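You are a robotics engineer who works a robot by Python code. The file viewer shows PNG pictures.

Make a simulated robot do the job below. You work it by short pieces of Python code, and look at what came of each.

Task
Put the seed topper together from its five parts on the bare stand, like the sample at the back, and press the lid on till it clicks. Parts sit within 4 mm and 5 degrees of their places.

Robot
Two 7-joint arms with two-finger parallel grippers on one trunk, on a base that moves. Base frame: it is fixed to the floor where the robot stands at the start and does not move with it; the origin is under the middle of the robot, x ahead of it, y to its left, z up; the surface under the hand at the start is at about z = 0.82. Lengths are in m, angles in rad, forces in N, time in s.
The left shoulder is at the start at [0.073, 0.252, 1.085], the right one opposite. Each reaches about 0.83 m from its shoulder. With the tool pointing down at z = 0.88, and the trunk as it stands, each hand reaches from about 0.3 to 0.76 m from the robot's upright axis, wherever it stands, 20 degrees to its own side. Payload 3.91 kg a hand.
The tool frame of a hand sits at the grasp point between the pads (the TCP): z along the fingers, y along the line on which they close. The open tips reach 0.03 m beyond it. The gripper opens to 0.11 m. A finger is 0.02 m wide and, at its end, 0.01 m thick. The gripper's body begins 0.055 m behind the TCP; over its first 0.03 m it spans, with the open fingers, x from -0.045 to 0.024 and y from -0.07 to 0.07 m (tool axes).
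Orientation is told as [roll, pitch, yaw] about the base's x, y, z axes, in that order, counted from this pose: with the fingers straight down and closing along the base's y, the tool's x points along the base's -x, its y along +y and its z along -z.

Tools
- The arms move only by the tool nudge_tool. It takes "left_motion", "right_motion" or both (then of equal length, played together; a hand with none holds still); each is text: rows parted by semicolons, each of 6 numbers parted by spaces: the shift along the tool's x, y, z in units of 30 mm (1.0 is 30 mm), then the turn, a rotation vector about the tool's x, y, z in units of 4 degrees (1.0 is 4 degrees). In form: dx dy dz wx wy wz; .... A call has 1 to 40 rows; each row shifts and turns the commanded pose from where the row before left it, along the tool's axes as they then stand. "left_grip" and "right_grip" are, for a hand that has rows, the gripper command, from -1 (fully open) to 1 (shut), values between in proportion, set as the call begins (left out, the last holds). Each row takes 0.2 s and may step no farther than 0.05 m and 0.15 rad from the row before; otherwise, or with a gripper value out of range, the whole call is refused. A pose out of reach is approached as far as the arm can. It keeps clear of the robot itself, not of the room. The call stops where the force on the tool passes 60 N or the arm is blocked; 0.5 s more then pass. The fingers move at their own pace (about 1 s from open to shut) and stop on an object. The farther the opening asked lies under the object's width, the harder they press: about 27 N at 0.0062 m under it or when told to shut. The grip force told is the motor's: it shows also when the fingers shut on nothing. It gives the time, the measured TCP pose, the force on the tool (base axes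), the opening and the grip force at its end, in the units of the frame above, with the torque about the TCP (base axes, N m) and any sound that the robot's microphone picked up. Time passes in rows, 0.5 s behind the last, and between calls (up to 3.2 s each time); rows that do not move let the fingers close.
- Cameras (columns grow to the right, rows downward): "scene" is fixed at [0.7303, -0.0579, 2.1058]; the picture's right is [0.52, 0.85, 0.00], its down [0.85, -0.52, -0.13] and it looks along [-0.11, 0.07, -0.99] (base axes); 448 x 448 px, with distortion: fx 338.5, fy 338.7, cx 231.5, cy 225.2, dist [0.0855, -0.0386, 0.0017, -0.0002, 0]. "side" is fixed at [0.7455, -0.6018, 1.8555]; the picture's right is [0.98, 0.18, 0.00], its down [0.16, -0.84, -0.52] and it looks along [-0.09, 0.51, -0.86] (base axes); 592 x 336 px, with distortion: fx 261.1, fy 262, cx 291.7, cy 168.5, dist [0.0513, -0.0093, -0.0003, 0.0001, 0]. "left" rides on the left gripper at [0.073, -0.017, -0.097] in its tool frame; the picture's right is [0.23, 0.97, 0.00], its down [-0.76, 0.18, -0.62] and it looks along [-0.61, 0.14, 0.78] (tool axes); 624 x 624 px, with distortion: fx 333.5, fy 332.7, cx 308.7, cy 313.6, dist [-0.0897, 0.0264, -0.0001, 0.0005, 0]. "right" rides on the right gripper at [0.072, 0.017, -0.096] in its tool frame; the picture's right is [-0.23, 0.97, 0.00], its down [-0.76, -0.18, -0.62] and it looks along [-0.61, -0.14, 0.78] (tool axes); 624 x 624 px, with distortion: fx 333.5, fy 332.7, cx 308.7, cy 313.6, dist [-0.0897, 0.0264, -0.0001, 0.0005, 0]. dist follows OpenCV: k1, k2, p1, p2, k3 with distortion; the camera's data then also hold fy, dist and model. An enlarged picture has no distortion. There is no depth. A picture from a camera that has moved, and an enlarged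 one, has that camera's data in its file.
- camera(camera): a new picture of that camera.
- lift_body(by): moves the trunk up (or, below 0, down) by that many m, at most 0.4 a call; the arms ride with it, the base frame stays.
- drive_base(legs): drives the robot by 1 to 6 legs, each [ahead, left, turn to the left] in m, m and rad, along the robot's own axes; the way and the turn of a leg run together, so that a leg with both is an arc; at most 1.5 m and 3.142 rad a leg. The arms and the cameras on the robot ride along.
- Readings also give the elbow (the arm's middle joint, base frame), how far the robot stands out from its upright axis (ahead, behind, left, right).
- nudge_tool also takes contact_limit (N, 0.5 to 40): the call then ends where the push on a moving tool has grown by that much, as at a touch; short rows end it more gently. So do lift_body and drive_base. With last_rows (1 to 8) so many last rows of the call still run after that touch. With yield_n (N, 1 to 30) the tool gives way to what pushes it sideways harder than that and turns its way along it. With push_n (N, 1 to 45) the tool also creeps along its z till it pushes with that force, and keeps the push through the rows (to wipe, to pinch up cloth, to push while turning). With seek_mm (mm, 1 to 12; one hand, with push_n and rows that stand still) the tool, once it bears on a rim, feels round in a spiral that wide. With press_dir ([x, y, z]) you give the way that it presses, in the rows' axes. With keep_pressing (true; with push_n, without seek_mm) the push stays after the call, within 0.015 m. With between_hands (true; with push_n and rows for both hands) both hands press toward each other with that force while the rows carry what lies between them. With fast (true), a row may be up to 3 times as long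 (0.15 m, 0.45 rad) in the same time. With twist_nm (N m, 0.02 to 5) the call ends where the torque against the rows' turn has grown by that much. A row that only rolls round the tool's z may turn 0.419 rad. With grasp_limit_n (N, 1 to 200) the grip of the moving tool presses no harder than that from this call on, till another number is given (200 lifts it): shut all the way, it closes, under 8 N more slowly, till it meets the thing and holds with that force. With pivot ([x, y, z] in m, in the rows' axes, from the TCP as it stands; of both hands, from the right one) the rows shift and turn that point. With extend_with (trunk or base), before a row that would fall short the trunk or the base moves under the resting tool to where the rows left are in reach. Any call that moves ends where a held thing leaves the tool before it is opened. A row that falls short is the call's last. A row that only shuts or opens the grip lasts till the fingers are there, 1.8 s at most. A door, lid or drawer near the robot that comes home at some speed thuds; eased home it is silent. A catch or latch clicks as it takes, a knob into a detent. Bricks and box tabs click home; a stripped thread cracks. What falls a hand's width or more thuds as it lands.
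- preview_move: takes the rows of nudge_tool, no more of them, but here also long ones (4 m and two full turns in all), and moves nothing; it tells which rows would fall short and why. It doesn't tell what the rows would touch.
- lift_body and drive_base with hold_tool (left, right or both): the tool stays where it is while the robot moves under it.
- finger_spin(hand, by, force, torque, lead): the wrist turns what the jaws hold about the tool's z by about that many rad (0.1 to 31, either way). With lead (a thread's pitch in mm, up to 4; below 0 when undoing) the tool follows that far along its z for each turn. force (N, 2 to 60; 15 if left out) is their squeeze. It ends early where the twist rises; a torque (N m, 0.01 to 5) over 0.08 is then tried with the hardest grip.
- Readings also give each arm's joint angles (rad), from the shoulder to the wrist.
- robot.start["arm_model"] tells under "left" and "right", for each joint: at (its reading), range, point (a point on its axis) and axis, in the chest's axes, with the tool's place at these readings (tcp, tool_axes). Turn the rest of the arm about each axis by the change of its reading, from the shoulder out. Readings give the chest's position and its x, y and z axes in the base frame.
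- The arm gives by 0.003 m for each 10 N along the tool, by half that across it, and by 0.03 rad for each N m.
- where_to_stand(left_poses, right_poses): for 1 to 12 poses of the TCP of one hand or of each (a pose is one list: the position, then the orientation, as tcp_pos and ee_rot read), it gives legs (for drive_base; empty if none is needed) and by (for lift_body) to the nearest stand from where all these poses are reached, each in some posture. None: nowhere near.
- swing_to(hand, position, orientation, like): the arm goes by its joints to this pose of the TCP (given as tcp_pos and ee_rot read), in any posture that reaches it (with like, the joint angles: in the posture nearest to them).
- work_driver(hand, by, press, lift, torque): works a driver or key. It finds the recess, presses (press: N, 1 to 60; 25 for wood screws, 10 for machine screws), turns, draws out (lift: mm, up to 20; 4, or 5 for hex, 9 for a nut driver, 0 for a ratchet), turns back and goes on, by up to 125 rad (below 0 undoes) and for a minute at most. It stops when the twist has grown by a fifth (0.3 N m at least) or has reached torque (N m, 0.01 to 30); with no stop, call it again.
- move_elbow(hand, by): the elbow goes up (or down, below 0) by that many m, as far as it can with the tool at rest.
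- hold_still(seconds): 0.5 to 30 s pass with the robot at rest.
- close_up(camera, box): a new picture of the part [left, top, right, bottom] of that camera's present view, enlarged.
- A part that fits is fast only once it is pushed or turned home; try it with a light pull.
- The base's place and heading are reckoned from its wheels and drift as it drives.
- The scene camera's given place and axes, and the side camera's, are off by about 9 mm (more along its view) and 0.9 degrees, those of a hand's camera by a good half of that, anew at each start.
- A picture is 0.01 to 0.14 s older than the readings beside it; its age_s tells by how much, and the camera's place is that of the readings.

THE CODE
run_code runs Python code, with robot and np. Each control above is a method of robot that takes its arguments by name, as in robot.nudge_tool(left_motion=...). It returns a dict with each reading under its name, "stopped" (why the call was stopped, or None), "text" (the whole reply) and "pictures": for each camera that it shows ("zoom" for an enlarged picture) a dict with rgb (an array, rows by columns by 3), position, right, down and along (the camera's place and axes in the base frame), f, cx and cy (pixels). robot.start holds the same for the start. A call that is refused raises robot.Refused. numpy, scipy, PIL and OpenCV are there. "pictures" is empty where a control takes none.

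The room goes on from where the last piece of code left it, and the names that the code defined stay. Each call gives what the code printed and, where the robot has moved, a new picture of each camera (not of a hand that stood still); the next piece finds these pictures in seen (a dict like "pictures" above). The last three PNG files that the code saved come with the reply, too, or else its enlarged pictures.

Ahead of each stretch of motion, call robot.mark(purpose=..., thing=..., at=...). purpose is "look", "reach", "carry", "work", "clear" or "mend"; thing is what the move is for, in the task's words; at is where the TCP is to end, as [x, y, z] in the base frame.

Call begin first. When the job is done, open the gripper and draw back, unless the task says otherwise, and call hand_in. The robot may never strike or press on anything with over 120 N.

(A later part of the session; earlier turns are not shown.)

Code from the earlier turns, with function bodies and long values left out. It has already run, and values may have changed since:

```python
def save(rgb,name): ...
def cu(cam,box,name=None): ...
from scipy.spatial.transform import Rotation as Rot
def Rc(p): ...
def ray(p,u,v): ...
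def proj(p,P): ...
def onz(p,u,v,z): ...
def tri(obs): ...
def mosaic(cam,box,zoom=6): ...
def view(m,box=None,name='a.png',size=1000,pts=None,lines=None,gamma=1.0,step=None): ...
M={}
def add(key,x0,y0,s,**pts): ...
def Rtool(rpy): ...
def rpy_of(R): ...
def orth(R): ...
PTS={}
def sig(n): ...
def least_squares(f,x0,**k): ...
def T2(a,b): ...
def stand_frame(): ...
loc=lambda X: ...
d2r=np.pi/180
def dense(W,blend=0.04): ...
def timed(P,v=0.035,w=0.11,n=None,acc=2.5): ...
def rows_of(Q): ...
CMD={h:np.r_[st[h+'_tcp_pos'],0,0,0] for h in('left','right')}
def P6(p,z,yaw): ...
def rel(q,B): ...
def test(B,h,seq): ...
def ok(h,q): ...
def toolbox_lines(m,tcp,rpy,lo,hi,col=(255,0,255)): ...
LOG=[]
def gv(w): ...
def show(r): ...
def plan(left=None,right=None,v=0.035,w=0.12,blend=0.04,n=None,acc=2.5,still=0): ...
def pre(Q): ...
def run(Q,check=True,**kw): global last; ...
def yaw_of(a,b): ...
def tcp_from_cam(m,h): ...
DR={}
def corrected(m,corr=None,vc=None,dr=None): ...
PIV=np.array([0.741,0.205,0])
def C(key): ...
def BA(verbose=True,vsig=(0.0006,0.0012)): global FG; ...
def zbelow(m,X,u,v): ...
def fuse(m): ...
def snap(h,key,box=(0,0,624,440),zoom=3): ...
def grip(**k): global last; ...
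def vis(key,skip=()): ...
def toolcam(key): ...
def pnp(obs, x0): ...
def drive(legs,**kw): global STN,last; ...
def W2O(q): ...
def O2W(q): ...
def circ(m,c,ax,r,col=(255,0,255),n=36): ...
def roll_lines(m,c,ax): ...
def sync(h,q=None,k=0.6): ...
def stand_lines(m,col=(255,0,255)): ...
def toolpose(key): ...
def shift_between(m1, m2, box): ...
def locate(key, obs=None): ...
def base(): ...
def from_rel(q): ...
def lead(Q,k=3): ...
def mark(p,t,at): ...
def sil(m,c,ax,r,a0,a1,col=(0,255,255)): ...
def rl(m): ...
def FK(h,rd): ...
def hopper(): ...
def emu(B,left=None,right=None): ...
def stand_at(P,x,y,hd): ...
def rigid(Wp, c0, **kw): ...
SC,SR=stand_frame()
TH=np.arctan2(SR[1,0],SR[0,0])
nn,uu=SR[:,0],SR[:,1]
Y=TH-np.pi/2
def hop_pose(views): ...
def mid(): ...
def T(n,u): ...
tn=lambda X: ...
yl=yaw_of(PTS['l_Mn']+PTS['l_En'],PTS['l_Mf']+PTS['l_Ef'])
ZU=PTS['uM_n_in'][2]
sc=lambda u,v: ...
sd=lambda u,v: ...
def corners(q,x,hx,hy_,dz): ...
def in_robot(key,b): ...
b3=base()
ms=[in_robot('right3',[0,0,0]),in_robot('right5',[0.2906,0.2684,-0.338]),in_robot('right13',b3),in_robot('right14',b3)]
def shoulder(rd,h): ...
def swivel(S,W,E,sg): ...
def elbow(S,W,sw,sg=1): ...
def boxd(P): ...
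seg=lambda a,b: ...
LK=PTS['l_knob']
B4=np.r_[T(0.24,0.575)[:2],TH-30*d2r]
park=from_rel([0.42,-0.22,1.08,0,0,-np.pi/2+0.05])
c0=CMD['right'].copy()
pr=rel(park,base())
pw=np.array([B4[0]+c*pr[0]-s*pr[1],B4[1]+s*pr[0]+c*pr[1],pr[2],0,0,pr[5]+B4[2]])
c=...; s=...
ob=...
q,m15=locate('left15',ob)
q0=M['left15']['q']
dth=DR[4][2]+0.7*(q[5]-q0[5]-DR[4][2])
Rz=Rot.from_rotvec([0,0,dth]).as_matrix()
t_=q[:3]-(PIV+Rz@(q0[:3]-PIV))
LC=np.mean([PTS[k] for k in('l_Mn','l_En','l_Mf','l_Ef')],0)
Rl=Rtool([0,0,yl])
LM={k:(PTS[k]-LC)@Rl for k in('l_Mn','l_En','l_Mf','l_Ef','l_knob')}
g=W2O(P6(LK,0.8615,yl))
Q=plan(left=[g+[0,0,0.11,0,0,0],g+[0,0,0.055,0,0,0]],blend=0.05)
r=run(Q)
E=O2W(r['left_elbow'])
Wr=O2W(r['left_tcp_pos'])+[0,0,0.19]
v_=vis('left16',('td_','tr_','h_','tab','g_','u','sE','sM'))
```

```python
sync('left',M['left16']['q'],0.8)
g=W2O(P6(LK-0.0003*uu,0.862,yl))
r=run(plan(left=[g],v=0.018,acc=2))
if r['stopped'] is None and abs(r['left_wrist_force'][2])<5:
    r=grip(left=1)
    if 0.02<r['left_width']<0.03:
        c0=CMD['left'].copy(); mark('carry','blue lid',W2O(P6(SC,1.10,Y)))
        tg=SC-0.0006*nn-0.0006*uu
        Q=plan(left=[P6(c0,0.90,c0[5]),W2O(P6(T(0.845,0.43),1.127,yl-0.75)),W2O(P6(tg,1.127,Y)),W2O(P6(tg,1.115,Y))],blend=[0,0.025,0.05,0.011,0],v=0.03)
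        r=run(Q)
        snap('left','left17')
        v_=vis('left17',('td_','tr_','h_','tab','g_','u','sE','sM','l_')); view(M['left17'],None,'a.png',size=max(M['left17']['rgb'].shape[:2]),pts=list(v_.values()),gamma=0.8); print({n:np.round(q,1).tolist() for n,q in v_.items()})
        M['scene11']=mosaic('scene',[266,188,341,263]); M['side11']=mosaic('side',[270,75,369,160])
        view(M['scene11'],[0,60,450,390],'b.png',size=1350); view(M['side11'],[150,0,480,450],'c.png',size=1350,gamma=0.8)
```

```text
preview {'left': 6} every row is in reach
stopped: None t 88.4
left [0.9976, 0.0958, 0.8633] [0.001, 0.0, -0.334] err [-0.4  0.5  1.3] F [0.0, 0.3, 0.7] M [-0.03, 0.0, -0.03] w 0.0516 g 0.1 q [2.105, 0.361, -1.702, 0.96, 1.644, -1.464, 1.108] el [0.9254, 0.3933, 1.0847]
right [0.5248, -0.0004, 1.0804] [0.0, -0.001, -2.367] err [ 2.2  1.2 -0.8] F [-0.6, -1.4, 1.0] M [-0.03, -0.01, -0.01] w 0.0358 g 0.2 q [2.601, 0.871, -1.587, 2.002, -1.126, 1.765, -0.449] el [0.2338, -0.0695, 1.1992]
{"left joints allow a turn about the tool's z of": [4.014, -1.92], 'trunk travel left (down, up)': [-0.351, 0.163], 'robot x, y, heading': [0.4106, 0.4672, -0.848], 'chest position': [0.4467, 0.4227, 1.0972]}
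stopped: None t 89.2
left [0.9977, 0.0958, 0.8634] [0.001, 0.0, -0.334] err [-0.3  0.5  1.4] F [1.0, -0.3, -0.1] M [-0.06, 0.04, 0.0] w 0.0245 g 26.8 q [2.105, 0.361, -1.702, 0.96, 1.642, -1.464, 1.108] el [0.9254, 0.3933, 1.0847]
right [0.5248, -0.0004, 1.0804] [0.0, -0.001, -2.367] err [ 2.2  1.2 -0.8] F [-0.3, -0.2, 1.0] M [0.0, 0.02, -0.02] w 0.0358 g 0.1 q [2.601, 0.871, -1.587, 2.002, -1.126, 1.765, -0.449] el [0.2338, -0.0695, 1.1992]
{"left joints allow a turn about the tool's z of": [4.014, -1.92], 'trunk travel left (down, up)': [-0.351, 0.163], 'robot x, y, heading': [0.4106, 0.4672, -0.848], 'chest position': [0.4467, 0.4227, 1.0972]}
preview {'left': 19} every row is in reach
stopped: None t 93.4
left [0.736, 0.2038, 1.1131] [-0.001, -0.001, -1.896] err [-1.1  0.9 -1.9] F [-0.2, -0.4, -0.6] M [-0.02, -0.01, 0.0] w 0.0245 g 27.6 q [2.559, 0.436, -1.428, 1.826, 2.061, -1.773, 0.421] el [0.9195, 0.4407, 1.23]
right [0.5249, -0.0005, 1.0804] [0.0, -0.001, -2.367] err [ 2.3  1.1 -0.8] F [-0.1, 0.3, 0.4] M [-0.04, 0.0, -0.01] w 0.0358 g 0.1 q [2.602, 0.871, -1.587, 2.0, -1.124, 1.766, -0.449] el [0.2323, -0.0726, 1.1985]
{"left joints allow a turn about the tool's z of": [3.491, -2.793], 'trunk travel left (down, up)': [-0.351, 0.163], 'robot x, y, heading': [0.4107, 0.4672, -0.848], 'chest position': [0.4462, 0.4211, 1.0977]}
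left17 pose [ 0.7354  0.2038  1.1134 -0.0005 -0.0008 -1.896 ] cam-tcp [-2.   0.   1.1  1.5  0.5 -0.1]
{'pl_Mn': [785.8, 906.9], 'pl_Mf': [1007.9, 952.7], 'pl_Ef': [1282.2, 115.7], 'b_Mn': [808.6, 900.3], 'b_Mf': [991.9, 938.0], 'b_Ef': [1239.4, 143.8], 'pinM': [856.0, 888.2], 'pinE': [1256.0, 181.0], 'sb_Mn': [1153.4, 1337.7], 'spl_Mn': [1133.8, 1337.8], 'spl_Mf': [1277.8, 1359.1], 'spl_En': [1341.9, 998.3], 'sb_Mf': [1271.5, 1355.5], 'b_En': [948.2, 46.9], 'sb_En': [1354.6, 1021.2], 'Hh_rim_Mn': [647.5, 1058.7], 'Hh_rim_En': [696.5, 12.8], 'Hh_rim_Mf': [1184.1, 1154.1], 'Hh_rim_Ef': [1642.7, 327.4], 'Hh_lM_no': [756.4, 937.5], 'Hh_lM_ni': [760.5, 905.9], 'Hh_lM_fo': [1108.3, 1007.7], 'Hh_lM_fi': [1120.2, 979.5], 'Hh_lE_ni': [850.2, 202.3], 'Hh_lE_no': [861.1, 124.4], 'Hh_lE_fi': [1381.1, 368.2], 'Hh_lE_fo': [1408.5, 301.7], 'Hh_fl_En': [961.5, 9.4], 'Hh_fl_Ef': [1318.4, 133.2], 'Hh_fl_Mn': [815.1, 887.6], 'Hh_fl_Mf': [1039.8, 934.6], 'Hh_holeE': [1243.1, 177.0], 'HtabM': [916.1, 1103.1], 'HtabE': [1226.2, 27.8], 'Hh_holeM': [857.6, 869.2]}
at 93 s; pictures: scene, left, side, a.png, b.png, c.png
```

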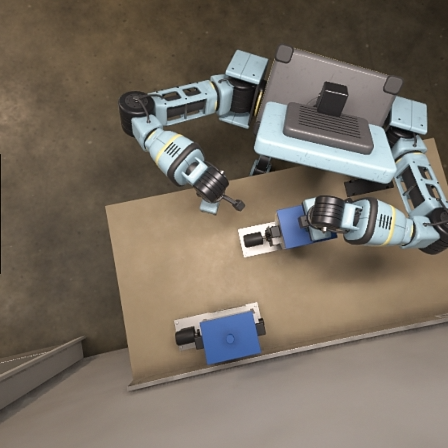

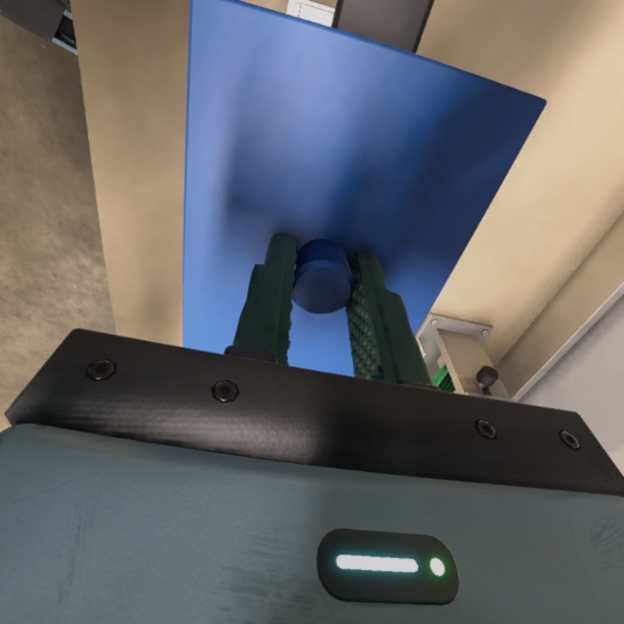

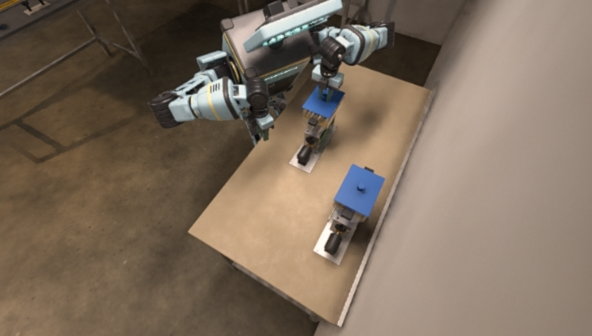

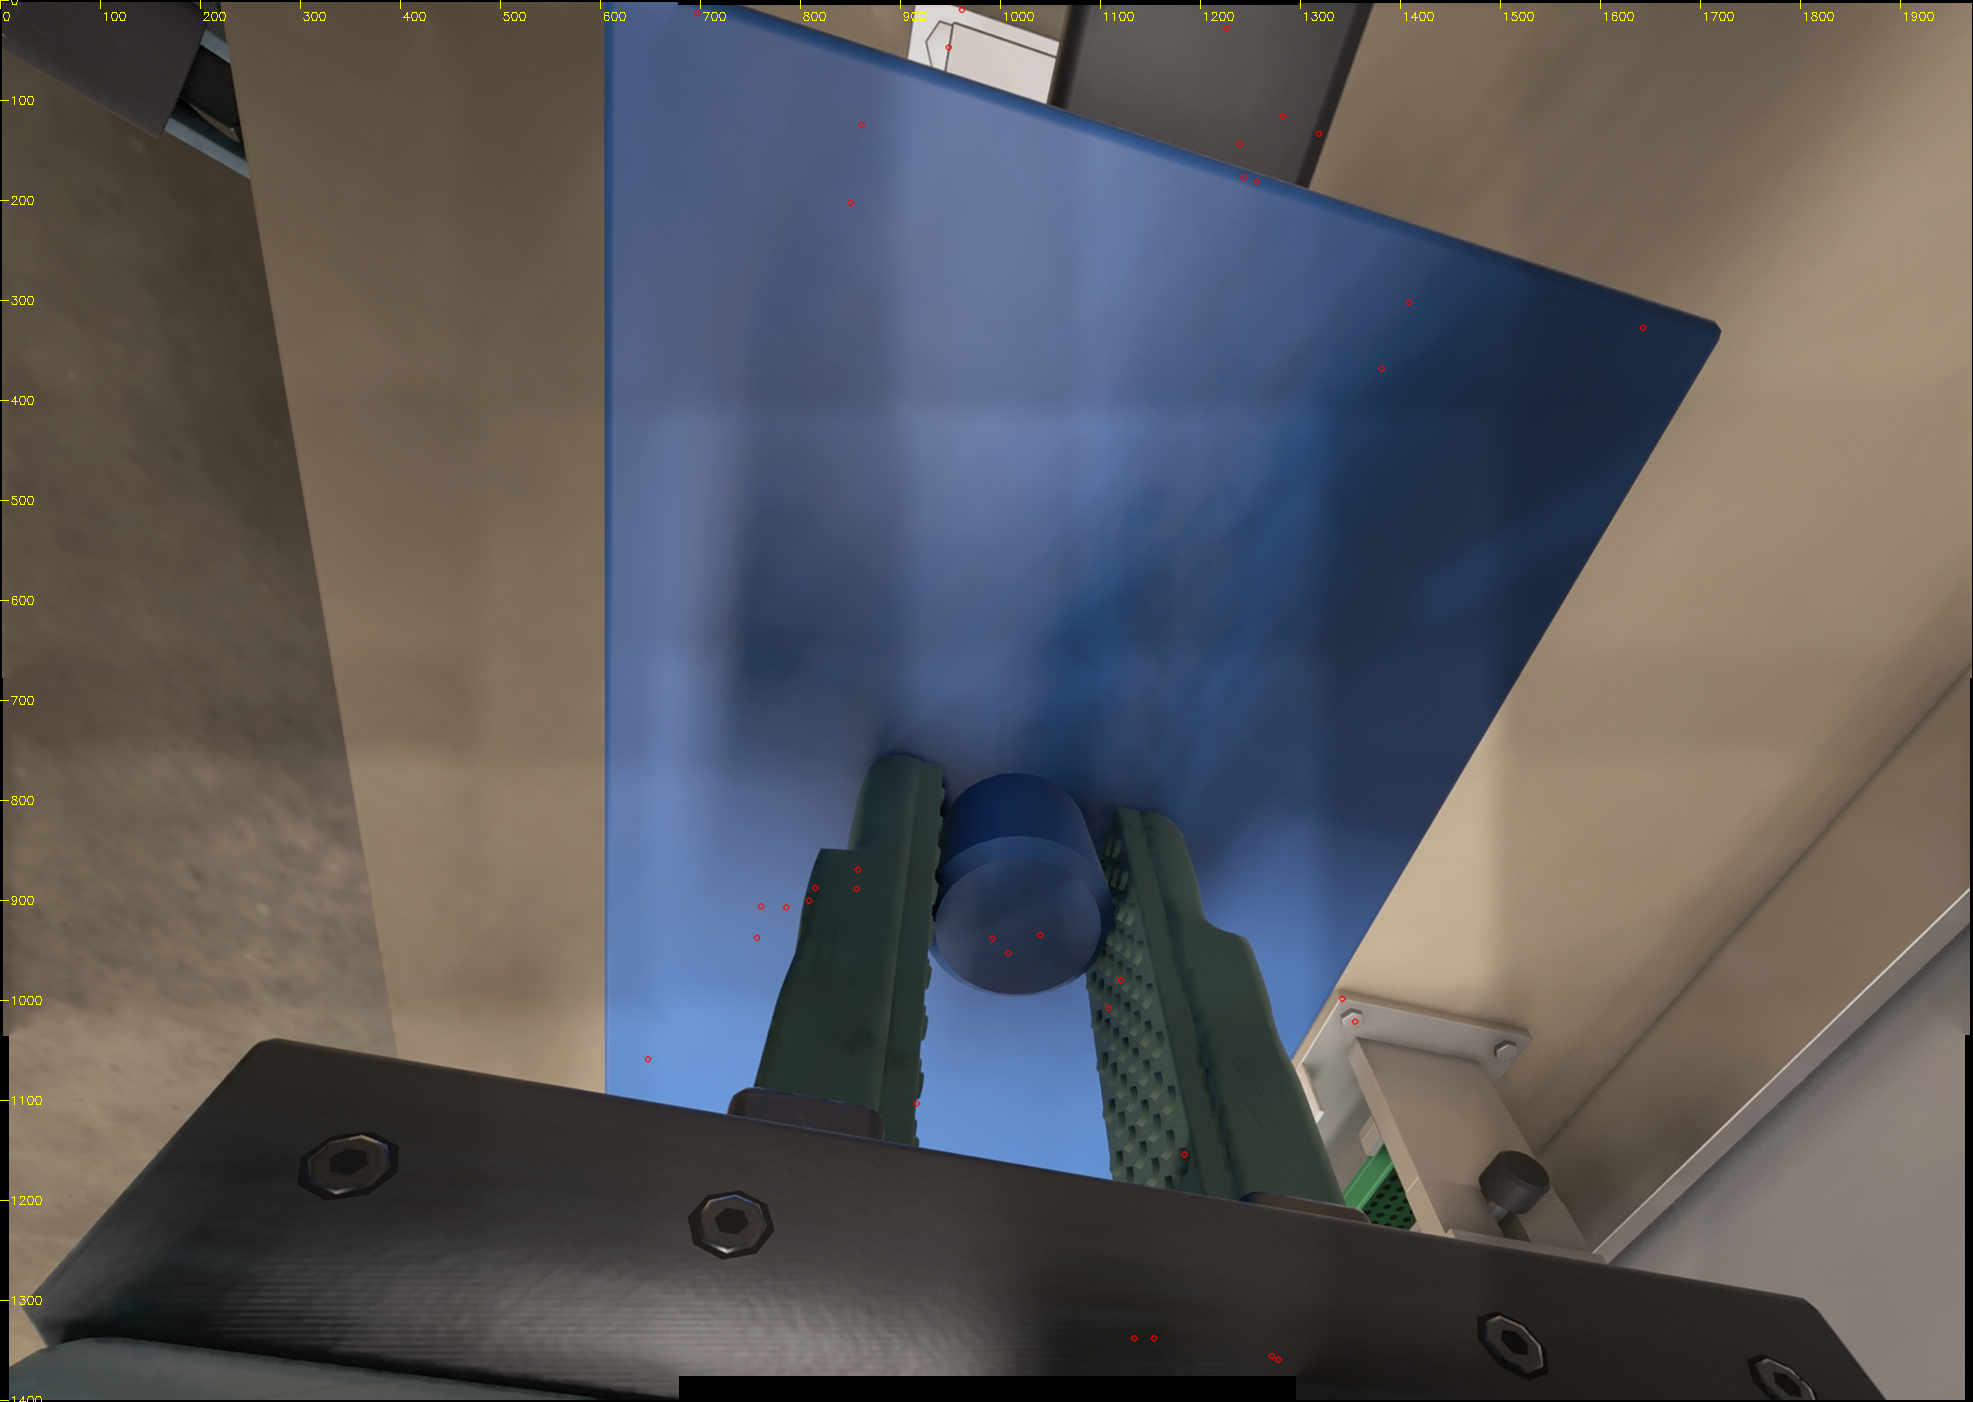

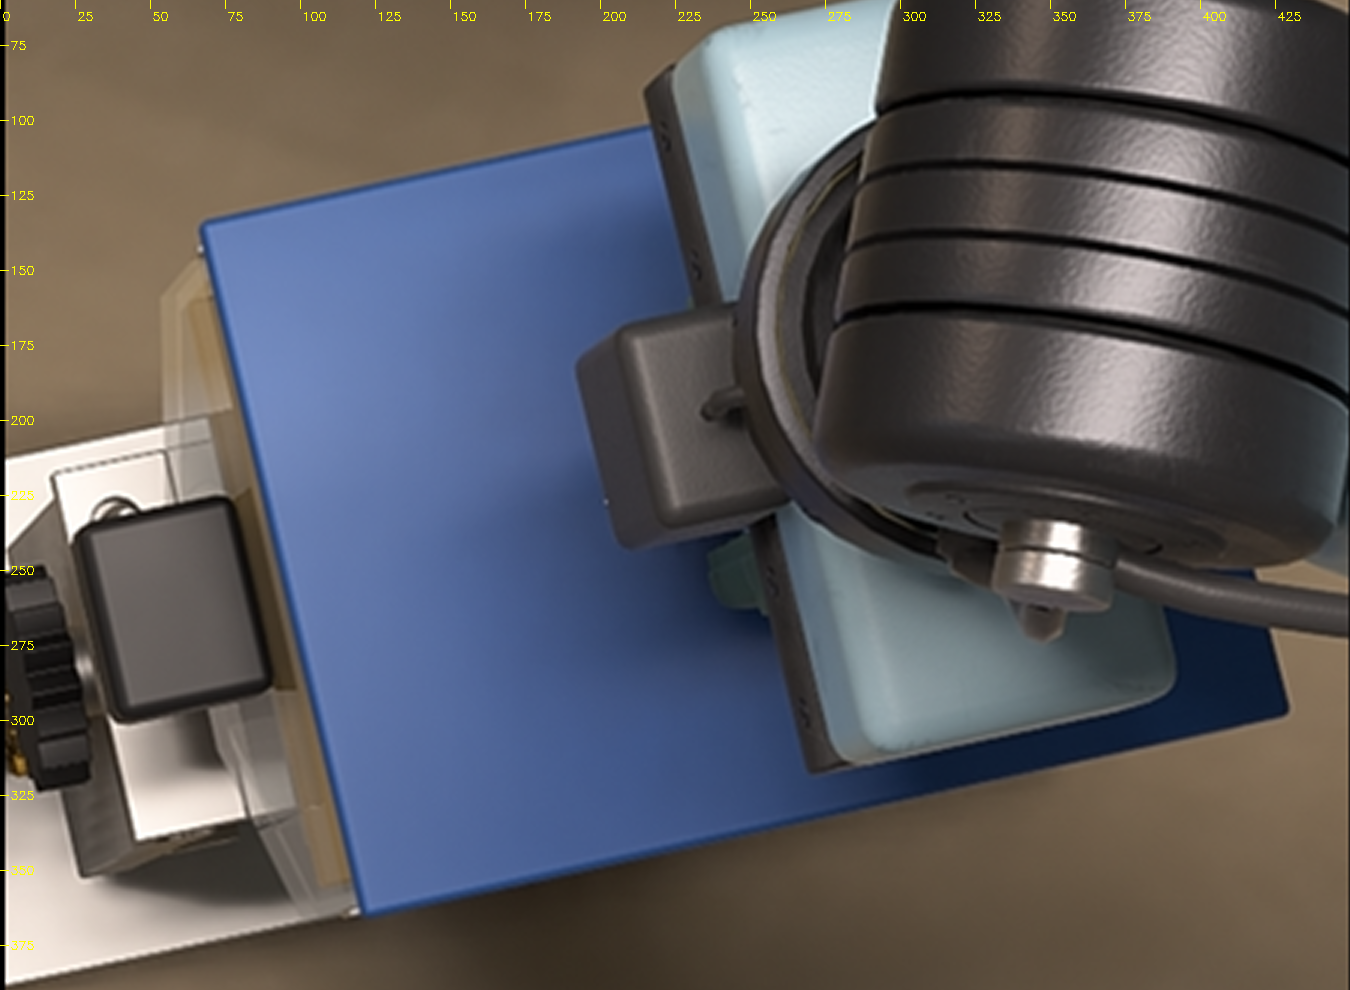

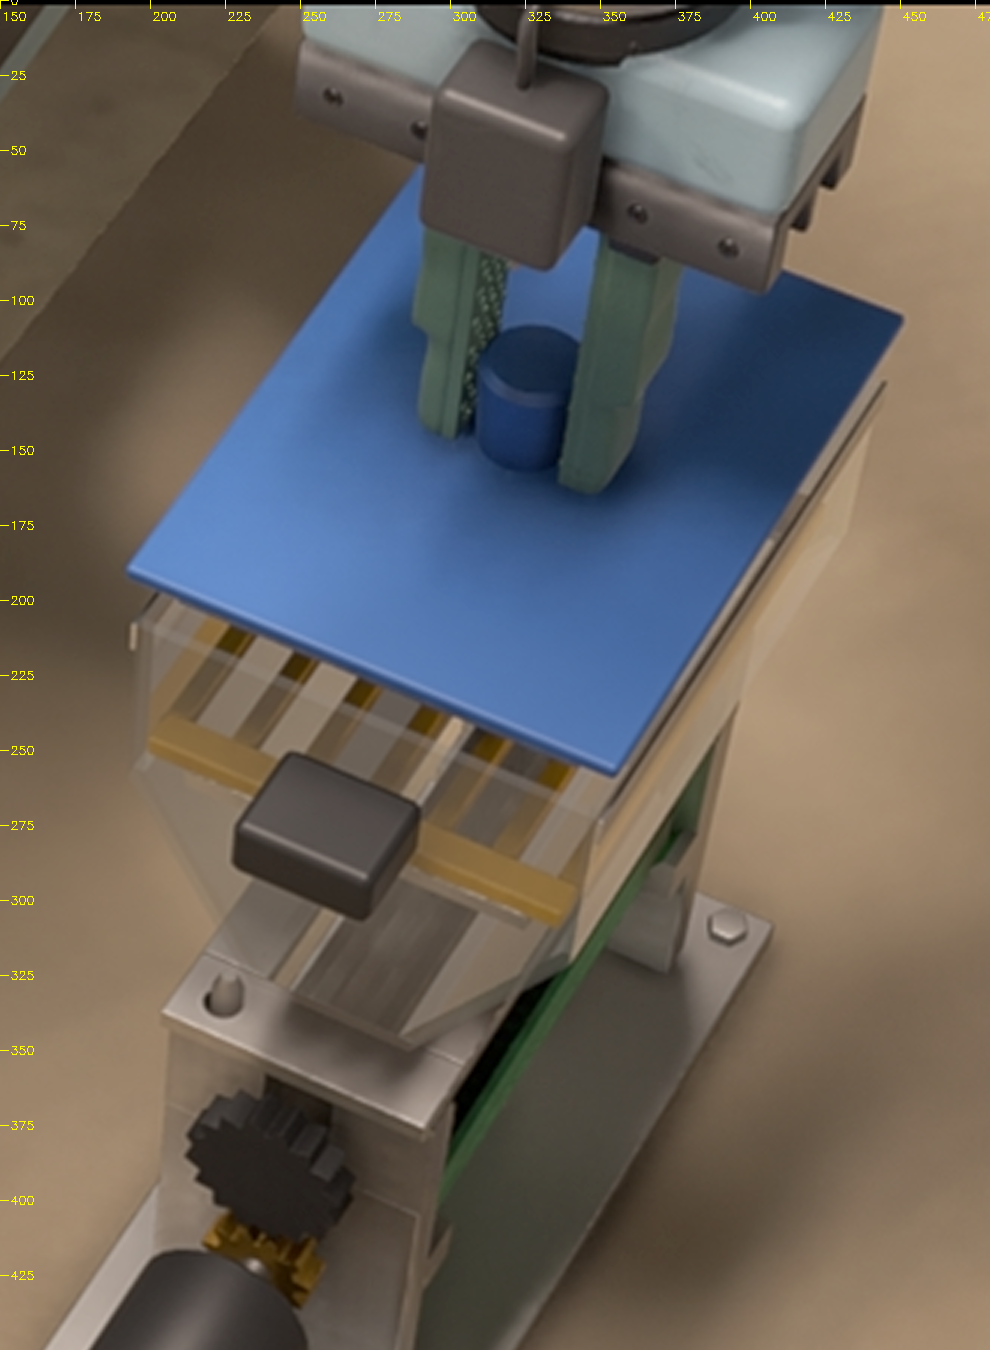

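```python
hp,hRr=hop_pose([(C('scene10'),dict(h_rim_En=sc(1078,66),h_rim_Ef=sc(1241,724),h_rim_Mf=sc(349,913),h_fl_Mn=sc(53,473),h_fl_Mf=sc(136,840))),(C('side11'),dict(h_fl_Mn=sd(163,1012),h_fl_Mf=sd(425,1128),h_rim_Mf=sd(603,824),h_rim_Ef=sd(887,384)))])
hy=Rot.from_matrix(hRr).as_euler('xyz')[2]; Hc=hp+hRr@[0,0,0.11]; Hc[2]=ZU; HRz=Rot.from_rotvec([0,0,hy]).as_matrix(); print(loc(Hc)*1000)
LD={'Mn':(-0.0608,-0.0807,0),'Mf':(0.0608,-0.0807,0),'En':(-0.0608,0.0807,0),'Ef':(0.0608,0.0807,0),'knob':(0,0,0.0242)}
def lid_pose(views):
    x,e=pnp([(m,LD[k],uv) for m,d in views for k,uv in d.items()],np.r_[SC[:2],1.08,0,0,TH]); R=Rot.from_rotvec(x[3:]).as_matrix()
    o=(x[:3]-Hc)@HRz; w=Rot.from_matrix(HRz.T@R).as_rotvec(); print('res',e,'lid off',o*1000,'z',x[2],'rot mrad',w*1000); return o,w
o,w=lid_pose([(C('scene11'),dict(Mn=sc(199,223),Mf=sc(362,917),Ef=sc(1290,714))),(C('side11'),dict(Mn=sd(126,569),Mf=sd(614,771),Ef=sd(905,317),knob=sd(535,357)))])
print('sample lid z',PTS['sl_Mn'][2],PTS['sl_Ef'][2])
```

```text
res [-0.1 -0.  -0.2  0.2  0.3  0.3  0.4  0.3  0.1  0.2 -0.1 -0.3 -0.4 -0.1
 -0.4 -0.1 -0.3  0.1]
centre [ -0.8296  -0.5868 953.0007] rot in stand axes (mrad) [-0.5148  0.452   0.3404]
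h_holeM [ -0.8444  -0.7665 -16.2729]
h_holeE [ -1.0478  -0.5012 -16.3385]
[ -0.7799  -0.5301 953.5177]
res [-0.6 -0.9  0.2  0.2  0.2 -0.1 -0.6 -0.3  0.8 -0.1  0.5 -0.2  0.3  1. ] lid off [ -1.0413   0.2941 128.3282] z 1.0818458813977199 rot mrad [-2.0903 -0.9727  6.5676]
sample lid z 1.066908101535494 1.0669627927724121
at 93 s; pictures: none, as the robot has not moved
```

```python
c0=CMD['left'].copy(); d=np.r_[0.0008*nn-0.0007*uu,0,0,-0.004]
Q=plan(left=[c0+d+[0,0,-0.003,0,0,0],c0+d+[0,0,-0.016,0,0,0]],v=0.002,blend=0.001,acc=1)
r=run(Q,contact_limit=6)
M['scene12']=mosaic('scene',[266,188,341,263]); M['side12']=mosaic('side',[270,75,369,160])
view(M['scene12'],[0,60,450,390],'b.png',size=1350); view(M['side12'],[150,0,480,450],'c.png',size=1350,gamma=0.8)
```

```text
preview {'left': 10} every row is in reach
stopped: stopped in row 10 (left hand): the force on the tool changed by as much as was asked; the commanded pose now lies on the row's line, as far along as the tool got t 96.2
left [0.7357, 0.2037, 1.1003] [0.0, 0.001, -1.907] err [0. 0. 0.] F [0.2, 0.5, 0.4] M [0.0, 0.0, -0.04] w 0.0245 g 27.0 q [2.534, 0.44, -1.436, 1.847, 2.037, -1.758, 0.419] el [0.9196, 0.4406, 1.2189]
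right [0.5247, -0.0004, 1.0804] [0.0, -0.001, -2.367] err [ 2.1  1.2 -0.8] F [-0.2, 0.1, -0.3] M [-0.02, 0.01, 0.02] w 0.0358 g 0.0 q [2.602, 0.871, -1.587, 2.0, -1.124, 1.766, -0.449] el [0.2323, -0.0726, 1.1985]
{"left joints allow a turn about the tool's z of": [3.491, -2.793], 'trunk travel left (down, up)': [-0.351, 0.163], 'robot x, y, heading': [0.4107, 0.4672, -0.848], 'chest position': [0.4461, 0.4212, 1.0977], 'stopped in row 10 (left hand)': "the force on the tool changed by as much as was asked; the commanded pose now lies on the row's line, as far along as the tool got"}
at 96 s; pictures: scene, left, side, b.png, c.png
```

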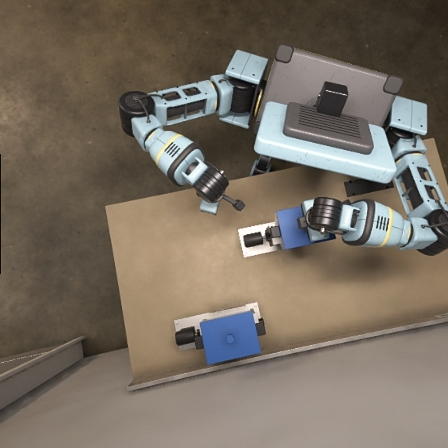

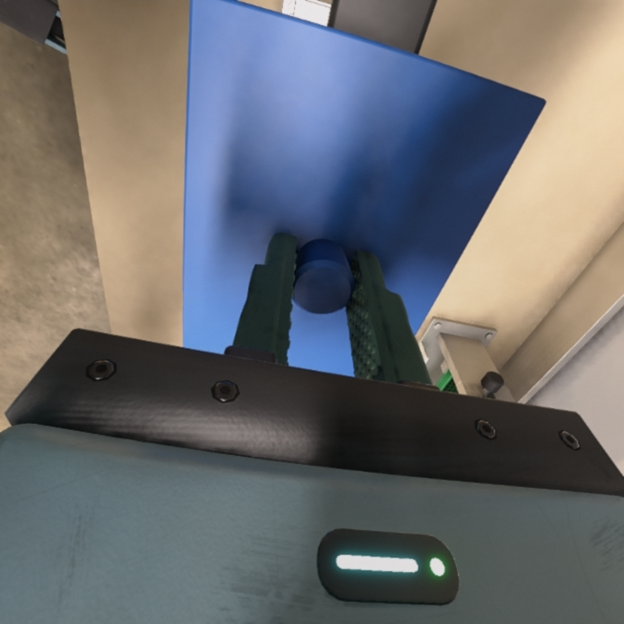

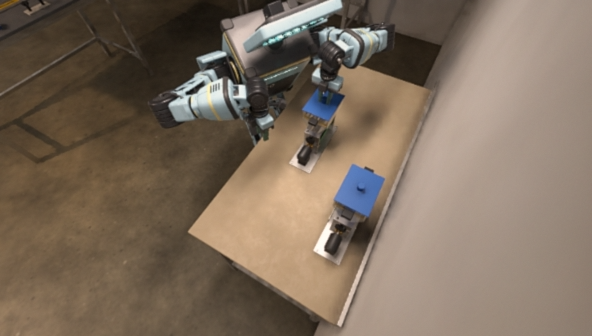

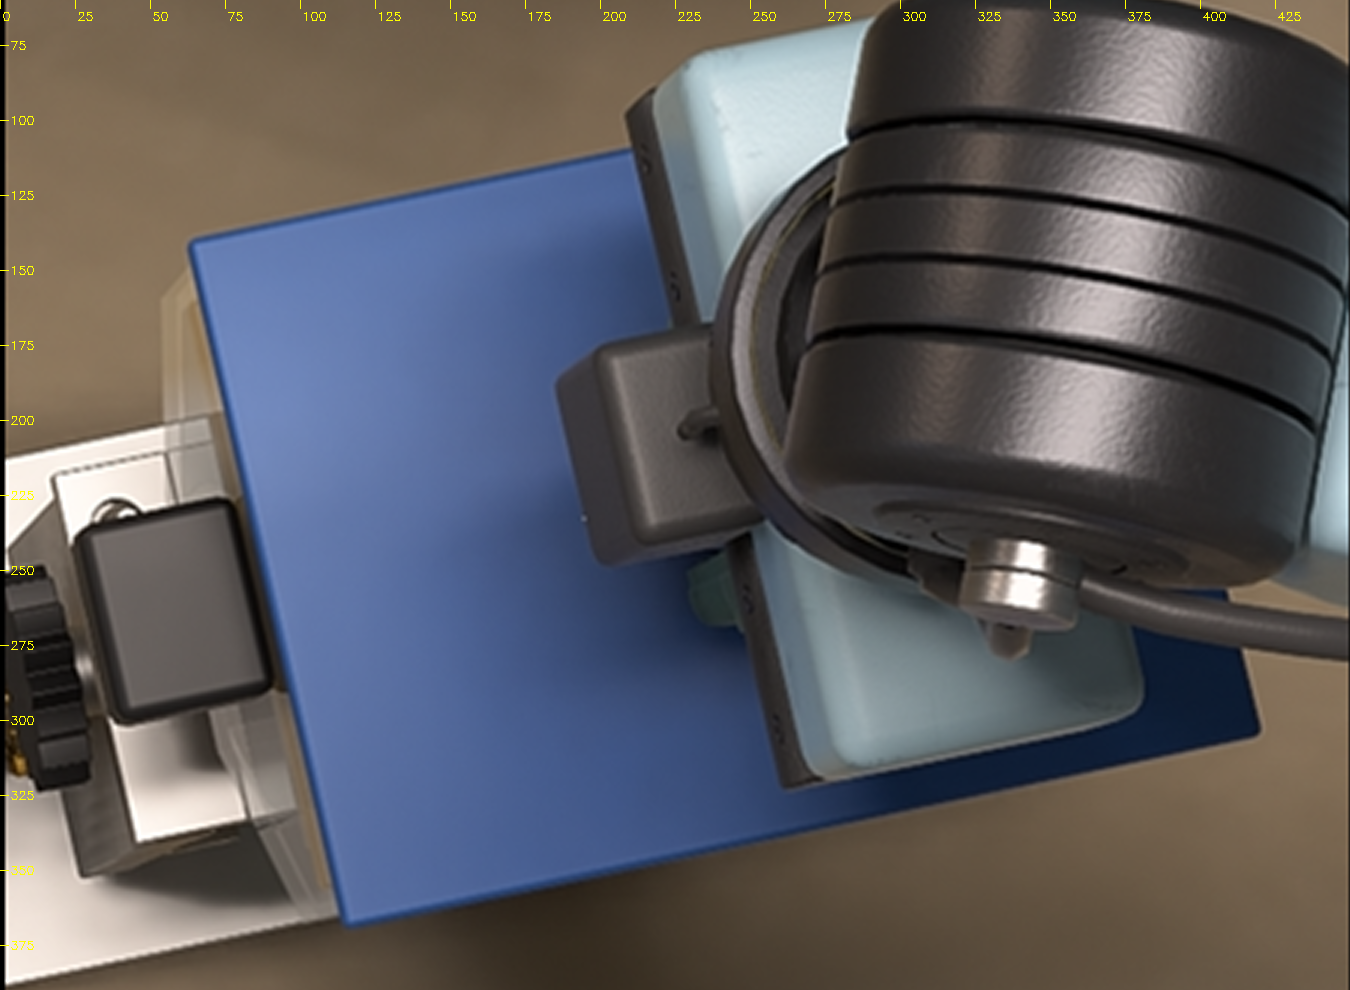

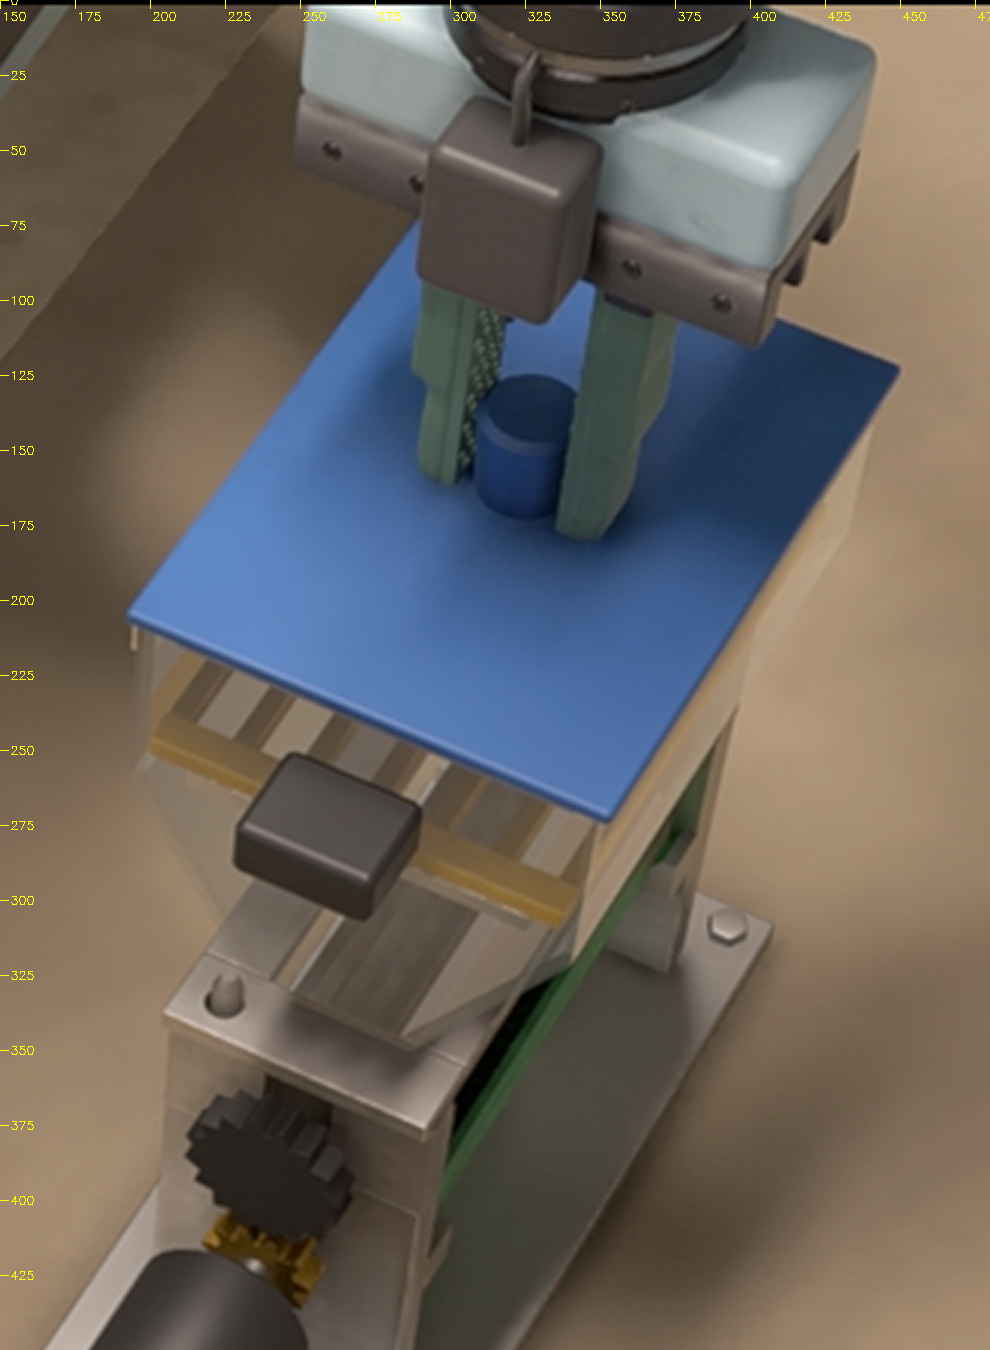

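```python
o,w=lid_pose([(C('scene12'),dict(Mn=sc(187,242),Mf=sc(346,928),Ef=sc(1262,735))),(C('side12'),dict(Mn=sd(127,613),Mf=sd(609,818),Ef=sd(901,369),knob=sd(531,406)))])
if np.linalg.norm(o[:2])<0.002:
    mark('work','blue lid',CMD['left'][:3]-[0,0,0.002])
    r=robot.nudge_tool(left_motion='; '.join(['0 0 0 0 0 0']*7),push_n=25); last=r; show(r); print(r['text'])
```

```text
res [-0.2 -0.9 -0.2  0.3 -0.1 -0.4 -0.5  0.   0.6 -0.4  0.3 -0.4  1.   1.2] lid off [  0.5633  -0.3868 114.5947] z 1.068112397645117 rot mrad [-7.016  -1.592   0.2439]
stopped: None t 97.8
left [0.7366, 0.2031, 1.0997] [0.003, -0.008, -1.904] err [ 0.9 -0.6 -0.6] F [1.0, 1.5, 24.4] M [0.04, 0.01, 0.02] w 0.0245 g 27.0 q [2.527, 0.445, -1.433, 1.852, 2.028, -1.752, 0.419] el [0.922, 0.441, 1.2181]
right [0.5236, 0.0007, 1.0816] [0.002, -0.001, -2.367] err [1.  2.3 0.4] F [-0.2, -0.3, 0.8] M [-0.02, -0.03, 0.01] w 0.0358 g 0.1 q [2.601, 0.871, -1.587, 2.002, -1.126, 1.765, -0.449] el [0.2323, -0.0726, 1.1985]
{"left joints allow a turn about the tool's z of": [3.491, -2.793], 'trunk travel left (down, up)': [-0.351, 0.163], 'robot x, y, heading': [0.4106, 0.4672, -0.848], 'chest position': [0.4474, 0.4223, 1.0972], 'heard': 'snap'}
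clock: 97.8
left_tcp_pos: [0.7366, 0.2031, 1.0997]
left_ee_rot: [0.003, -0.008, -1.904]
left_wrist_force: [1.0, 1.5, 24.4]
left_mean force: [0.11, 0.55, 19.22]
left_moment: [0.04, 0.01, 0.02]
left_width: 0.0245
left_gripper_force: 27.0
left_joint angles: [2.527, 0.445, -1.433, 1.852, 2.028, -1.752, 0.419]
left_elbow: [0.922, 0.441, 1.2181]
right_tcp_pos: [0.5236, 0.0007, 1.0816]
right_ee_rot: [0.002, -0.001, -2.367]
right_wrist_force: [-0.2, -0.3, 0.8]
right_mean force: [0.01, -0.08, 0.08]
right_moment: [-0.02, -0.03, 0.01]
right_width: 0.0358
right_gripper_force: 0.1
right_joint angles: [2.601, 0.871, -1.587, 2.002, -1.126, 1.765, -0.449]
right_elbow: [0.2323, -0.0726, 1.1985]
left joints allow a turn about the tool's z of: [3.491, -2.793]
trunk travel left (down, up): [-0.351, 0.163]
robot x, y, heading: [0.4106, 0.4672, -0.848]
stands out: [0.479, 0.307, 0.43, 0.552]
chest position: [0.4474, 0.4223, 1.0972]
chest axes: [[0.5703, -0.6447, -0.5091], [0.7491, 0.6625, 0.0], [0.3372, -0.3813, 0.8607]]
heard: snap
at 98 s; pictures: scene, side
```

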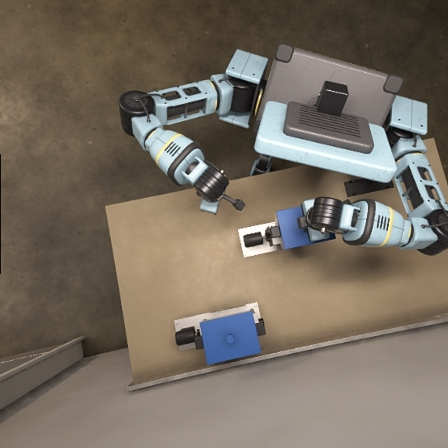

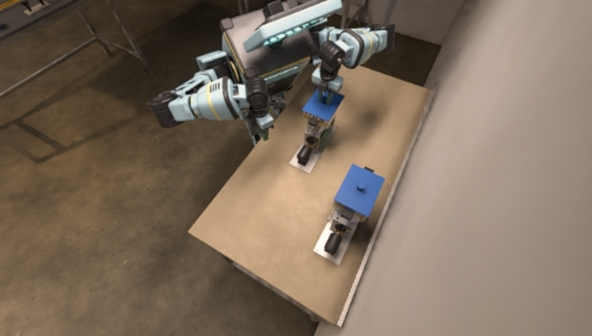

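```python
mark('work','blue lid',np.array(last['left_tcp_pos'])+[0,0,0.002])
r=robot.nudge_tool(left_motion='; '.join(['0 0 -0.025 0 0 0']*3+['0 0 0 0 0 0']*3)); last=r; show(r); print(r.get('left_mean force'))
M['scene13']=mosaic('scene',[266,188,341,263]); M['side13']=mosaic('side',[270,75,369,160])
view(M['side13'],[150,0,480,450],'c.png',size=1350,gamma=0.8)
```

```text
stopped: None t 99.1
left [0.7366, 0.2031, 1.0997] [0.002, -0.006, -1.904] err [ 0.9 -0.6 -0.6] F [-0.3, 0.3, 17.3] M [0.02, -0.03, -0.02] w 0.0245 g 27.1 q [2.525, 0.443, -1.431, 1.852, 2.028, -1.756, 0.421] el [0.922, 0.441, 1.2181]
right [0.5238, 0.0005, 1.0818] [0.002, -0.001, -2.367] err [1.2 2.1 0.6] F [0.3, 0.4, -0.2] M [-0.02, -0.02, -0.01] w 0.0358 g 0.0 q [2.602, 0.871, -1.587, 2.0, -1.124, 1.766, -0.449] el [0.2323, -0.0726, 1.1985]
{"left joints allow a turn about the tool's z of": [3.491, -2.793], 'trunk travel left (down, up)': [-0.351, 0.163], 'robot x, y, heading': [0.4106, 0.4672, -0.848], 'chest position': [0.4475, 0.422, 1.0972]}
[0.07, 1.61, 17.31]
at 99 s; pictures: scene, side, c.png
```

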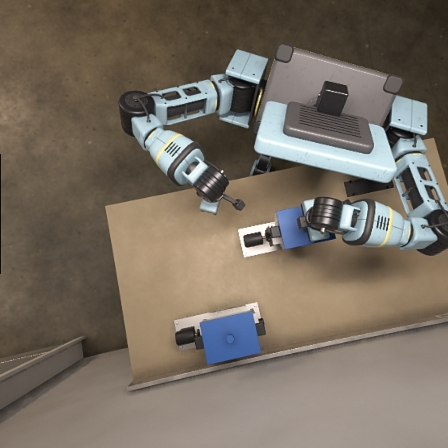

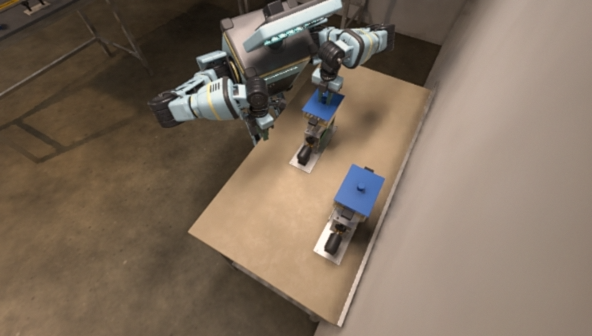

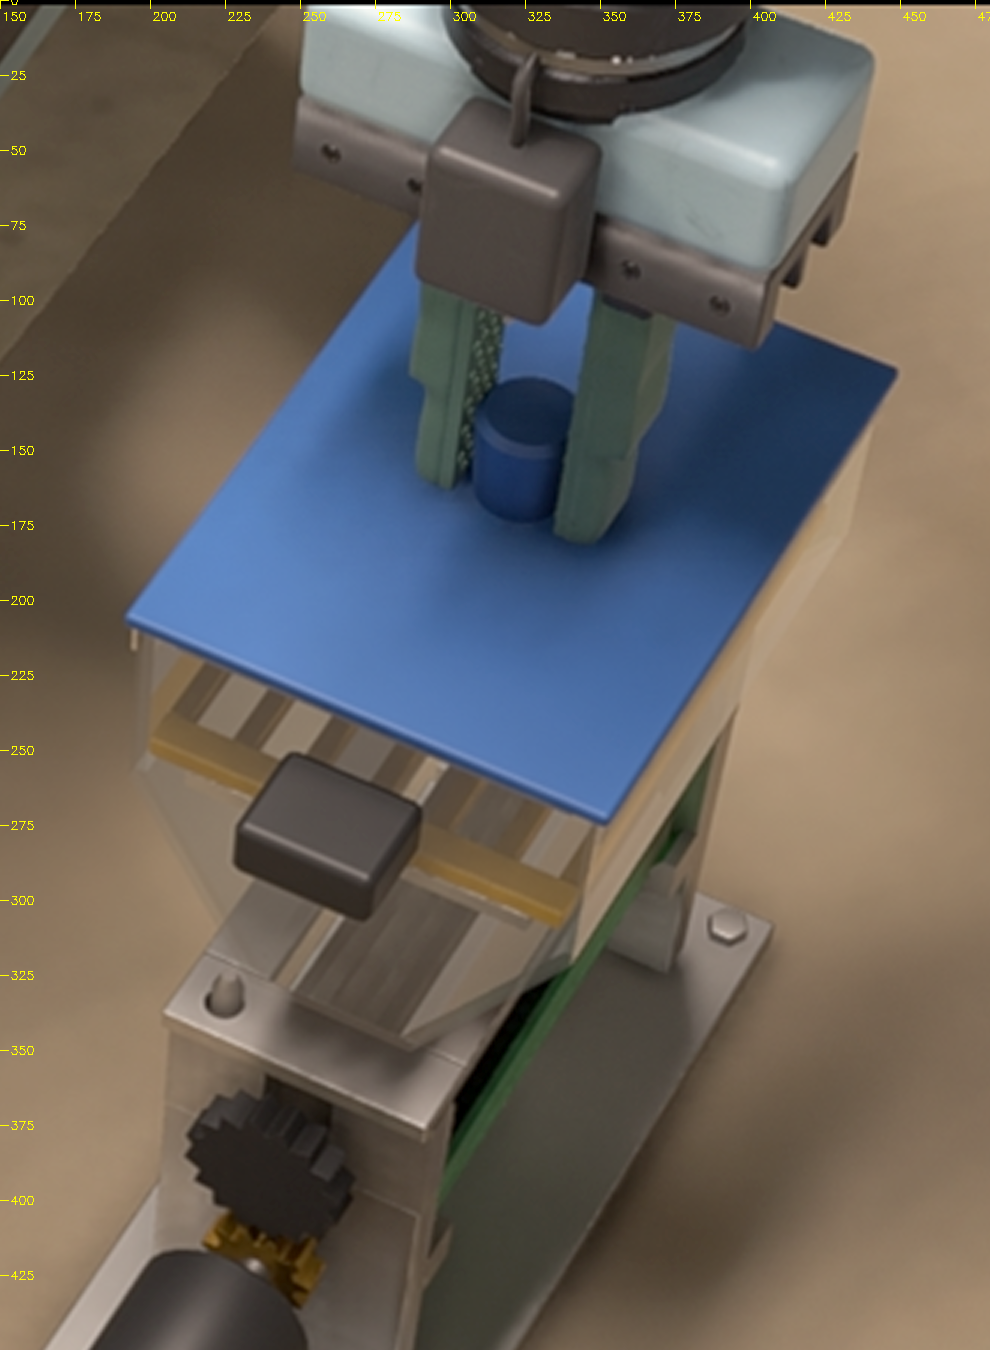

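```python
r=robot.nudge_tool(left_motion='; '.join(['0 0 -0.07 0 0 0']*2+['0 0 -0.055 0 0 0','0 0 -0.028 0 0 0']+['0 0 0 0 0 0']*3)); last=r; show(r); print(r.get('left_mean force'))
M['side14']=mosaic('side',[270,75,369,160])
view(M['side14'],[150,0,480,450],'c.png',size=1350,gamma=0.8)
```

```text
stopped: None t 100.6
left [0.7367, 0.203, 1.0997] [0.001, -0.001, -1.903] err [ 1.  -0.7 -0.6] F [-1.3, 1.1, 3.1] M [-0.09, -0.04, 0.03] w 0.0245 g 26.8 q [2.525, 0.442, -1.429, 1.85, 2.03, -1.759, 0.422] el [0.9237, 0.44, 1.2192]
right [0.5224, -0.0008, 1.0811] [0.0, -0.001, -2.367] err [-0.2  0.8 -0.1] F [0.1, -0.4, 0.7] M [0.0, -0.02, -0.04] w 0.0358 g 0.1 q [2.602, 0.871, -1.585, 2.0, -1.124, 1.766, -0.449] el [0.236, -0.0705, 1.1995]
{"left joints allow a turn about the tool's z of": [3.491, -2.793], 'trunk travel left (down, up)': [-0.351, 0.163], 'robot x, y, heading': [0.4106, 0.4672, -0.848], 'chest position': [0.4469, 0.4217, 1.0972]}
[-1.45, 1.18, 3.63]
at 101 s; pictures: scene, side, c.png
```

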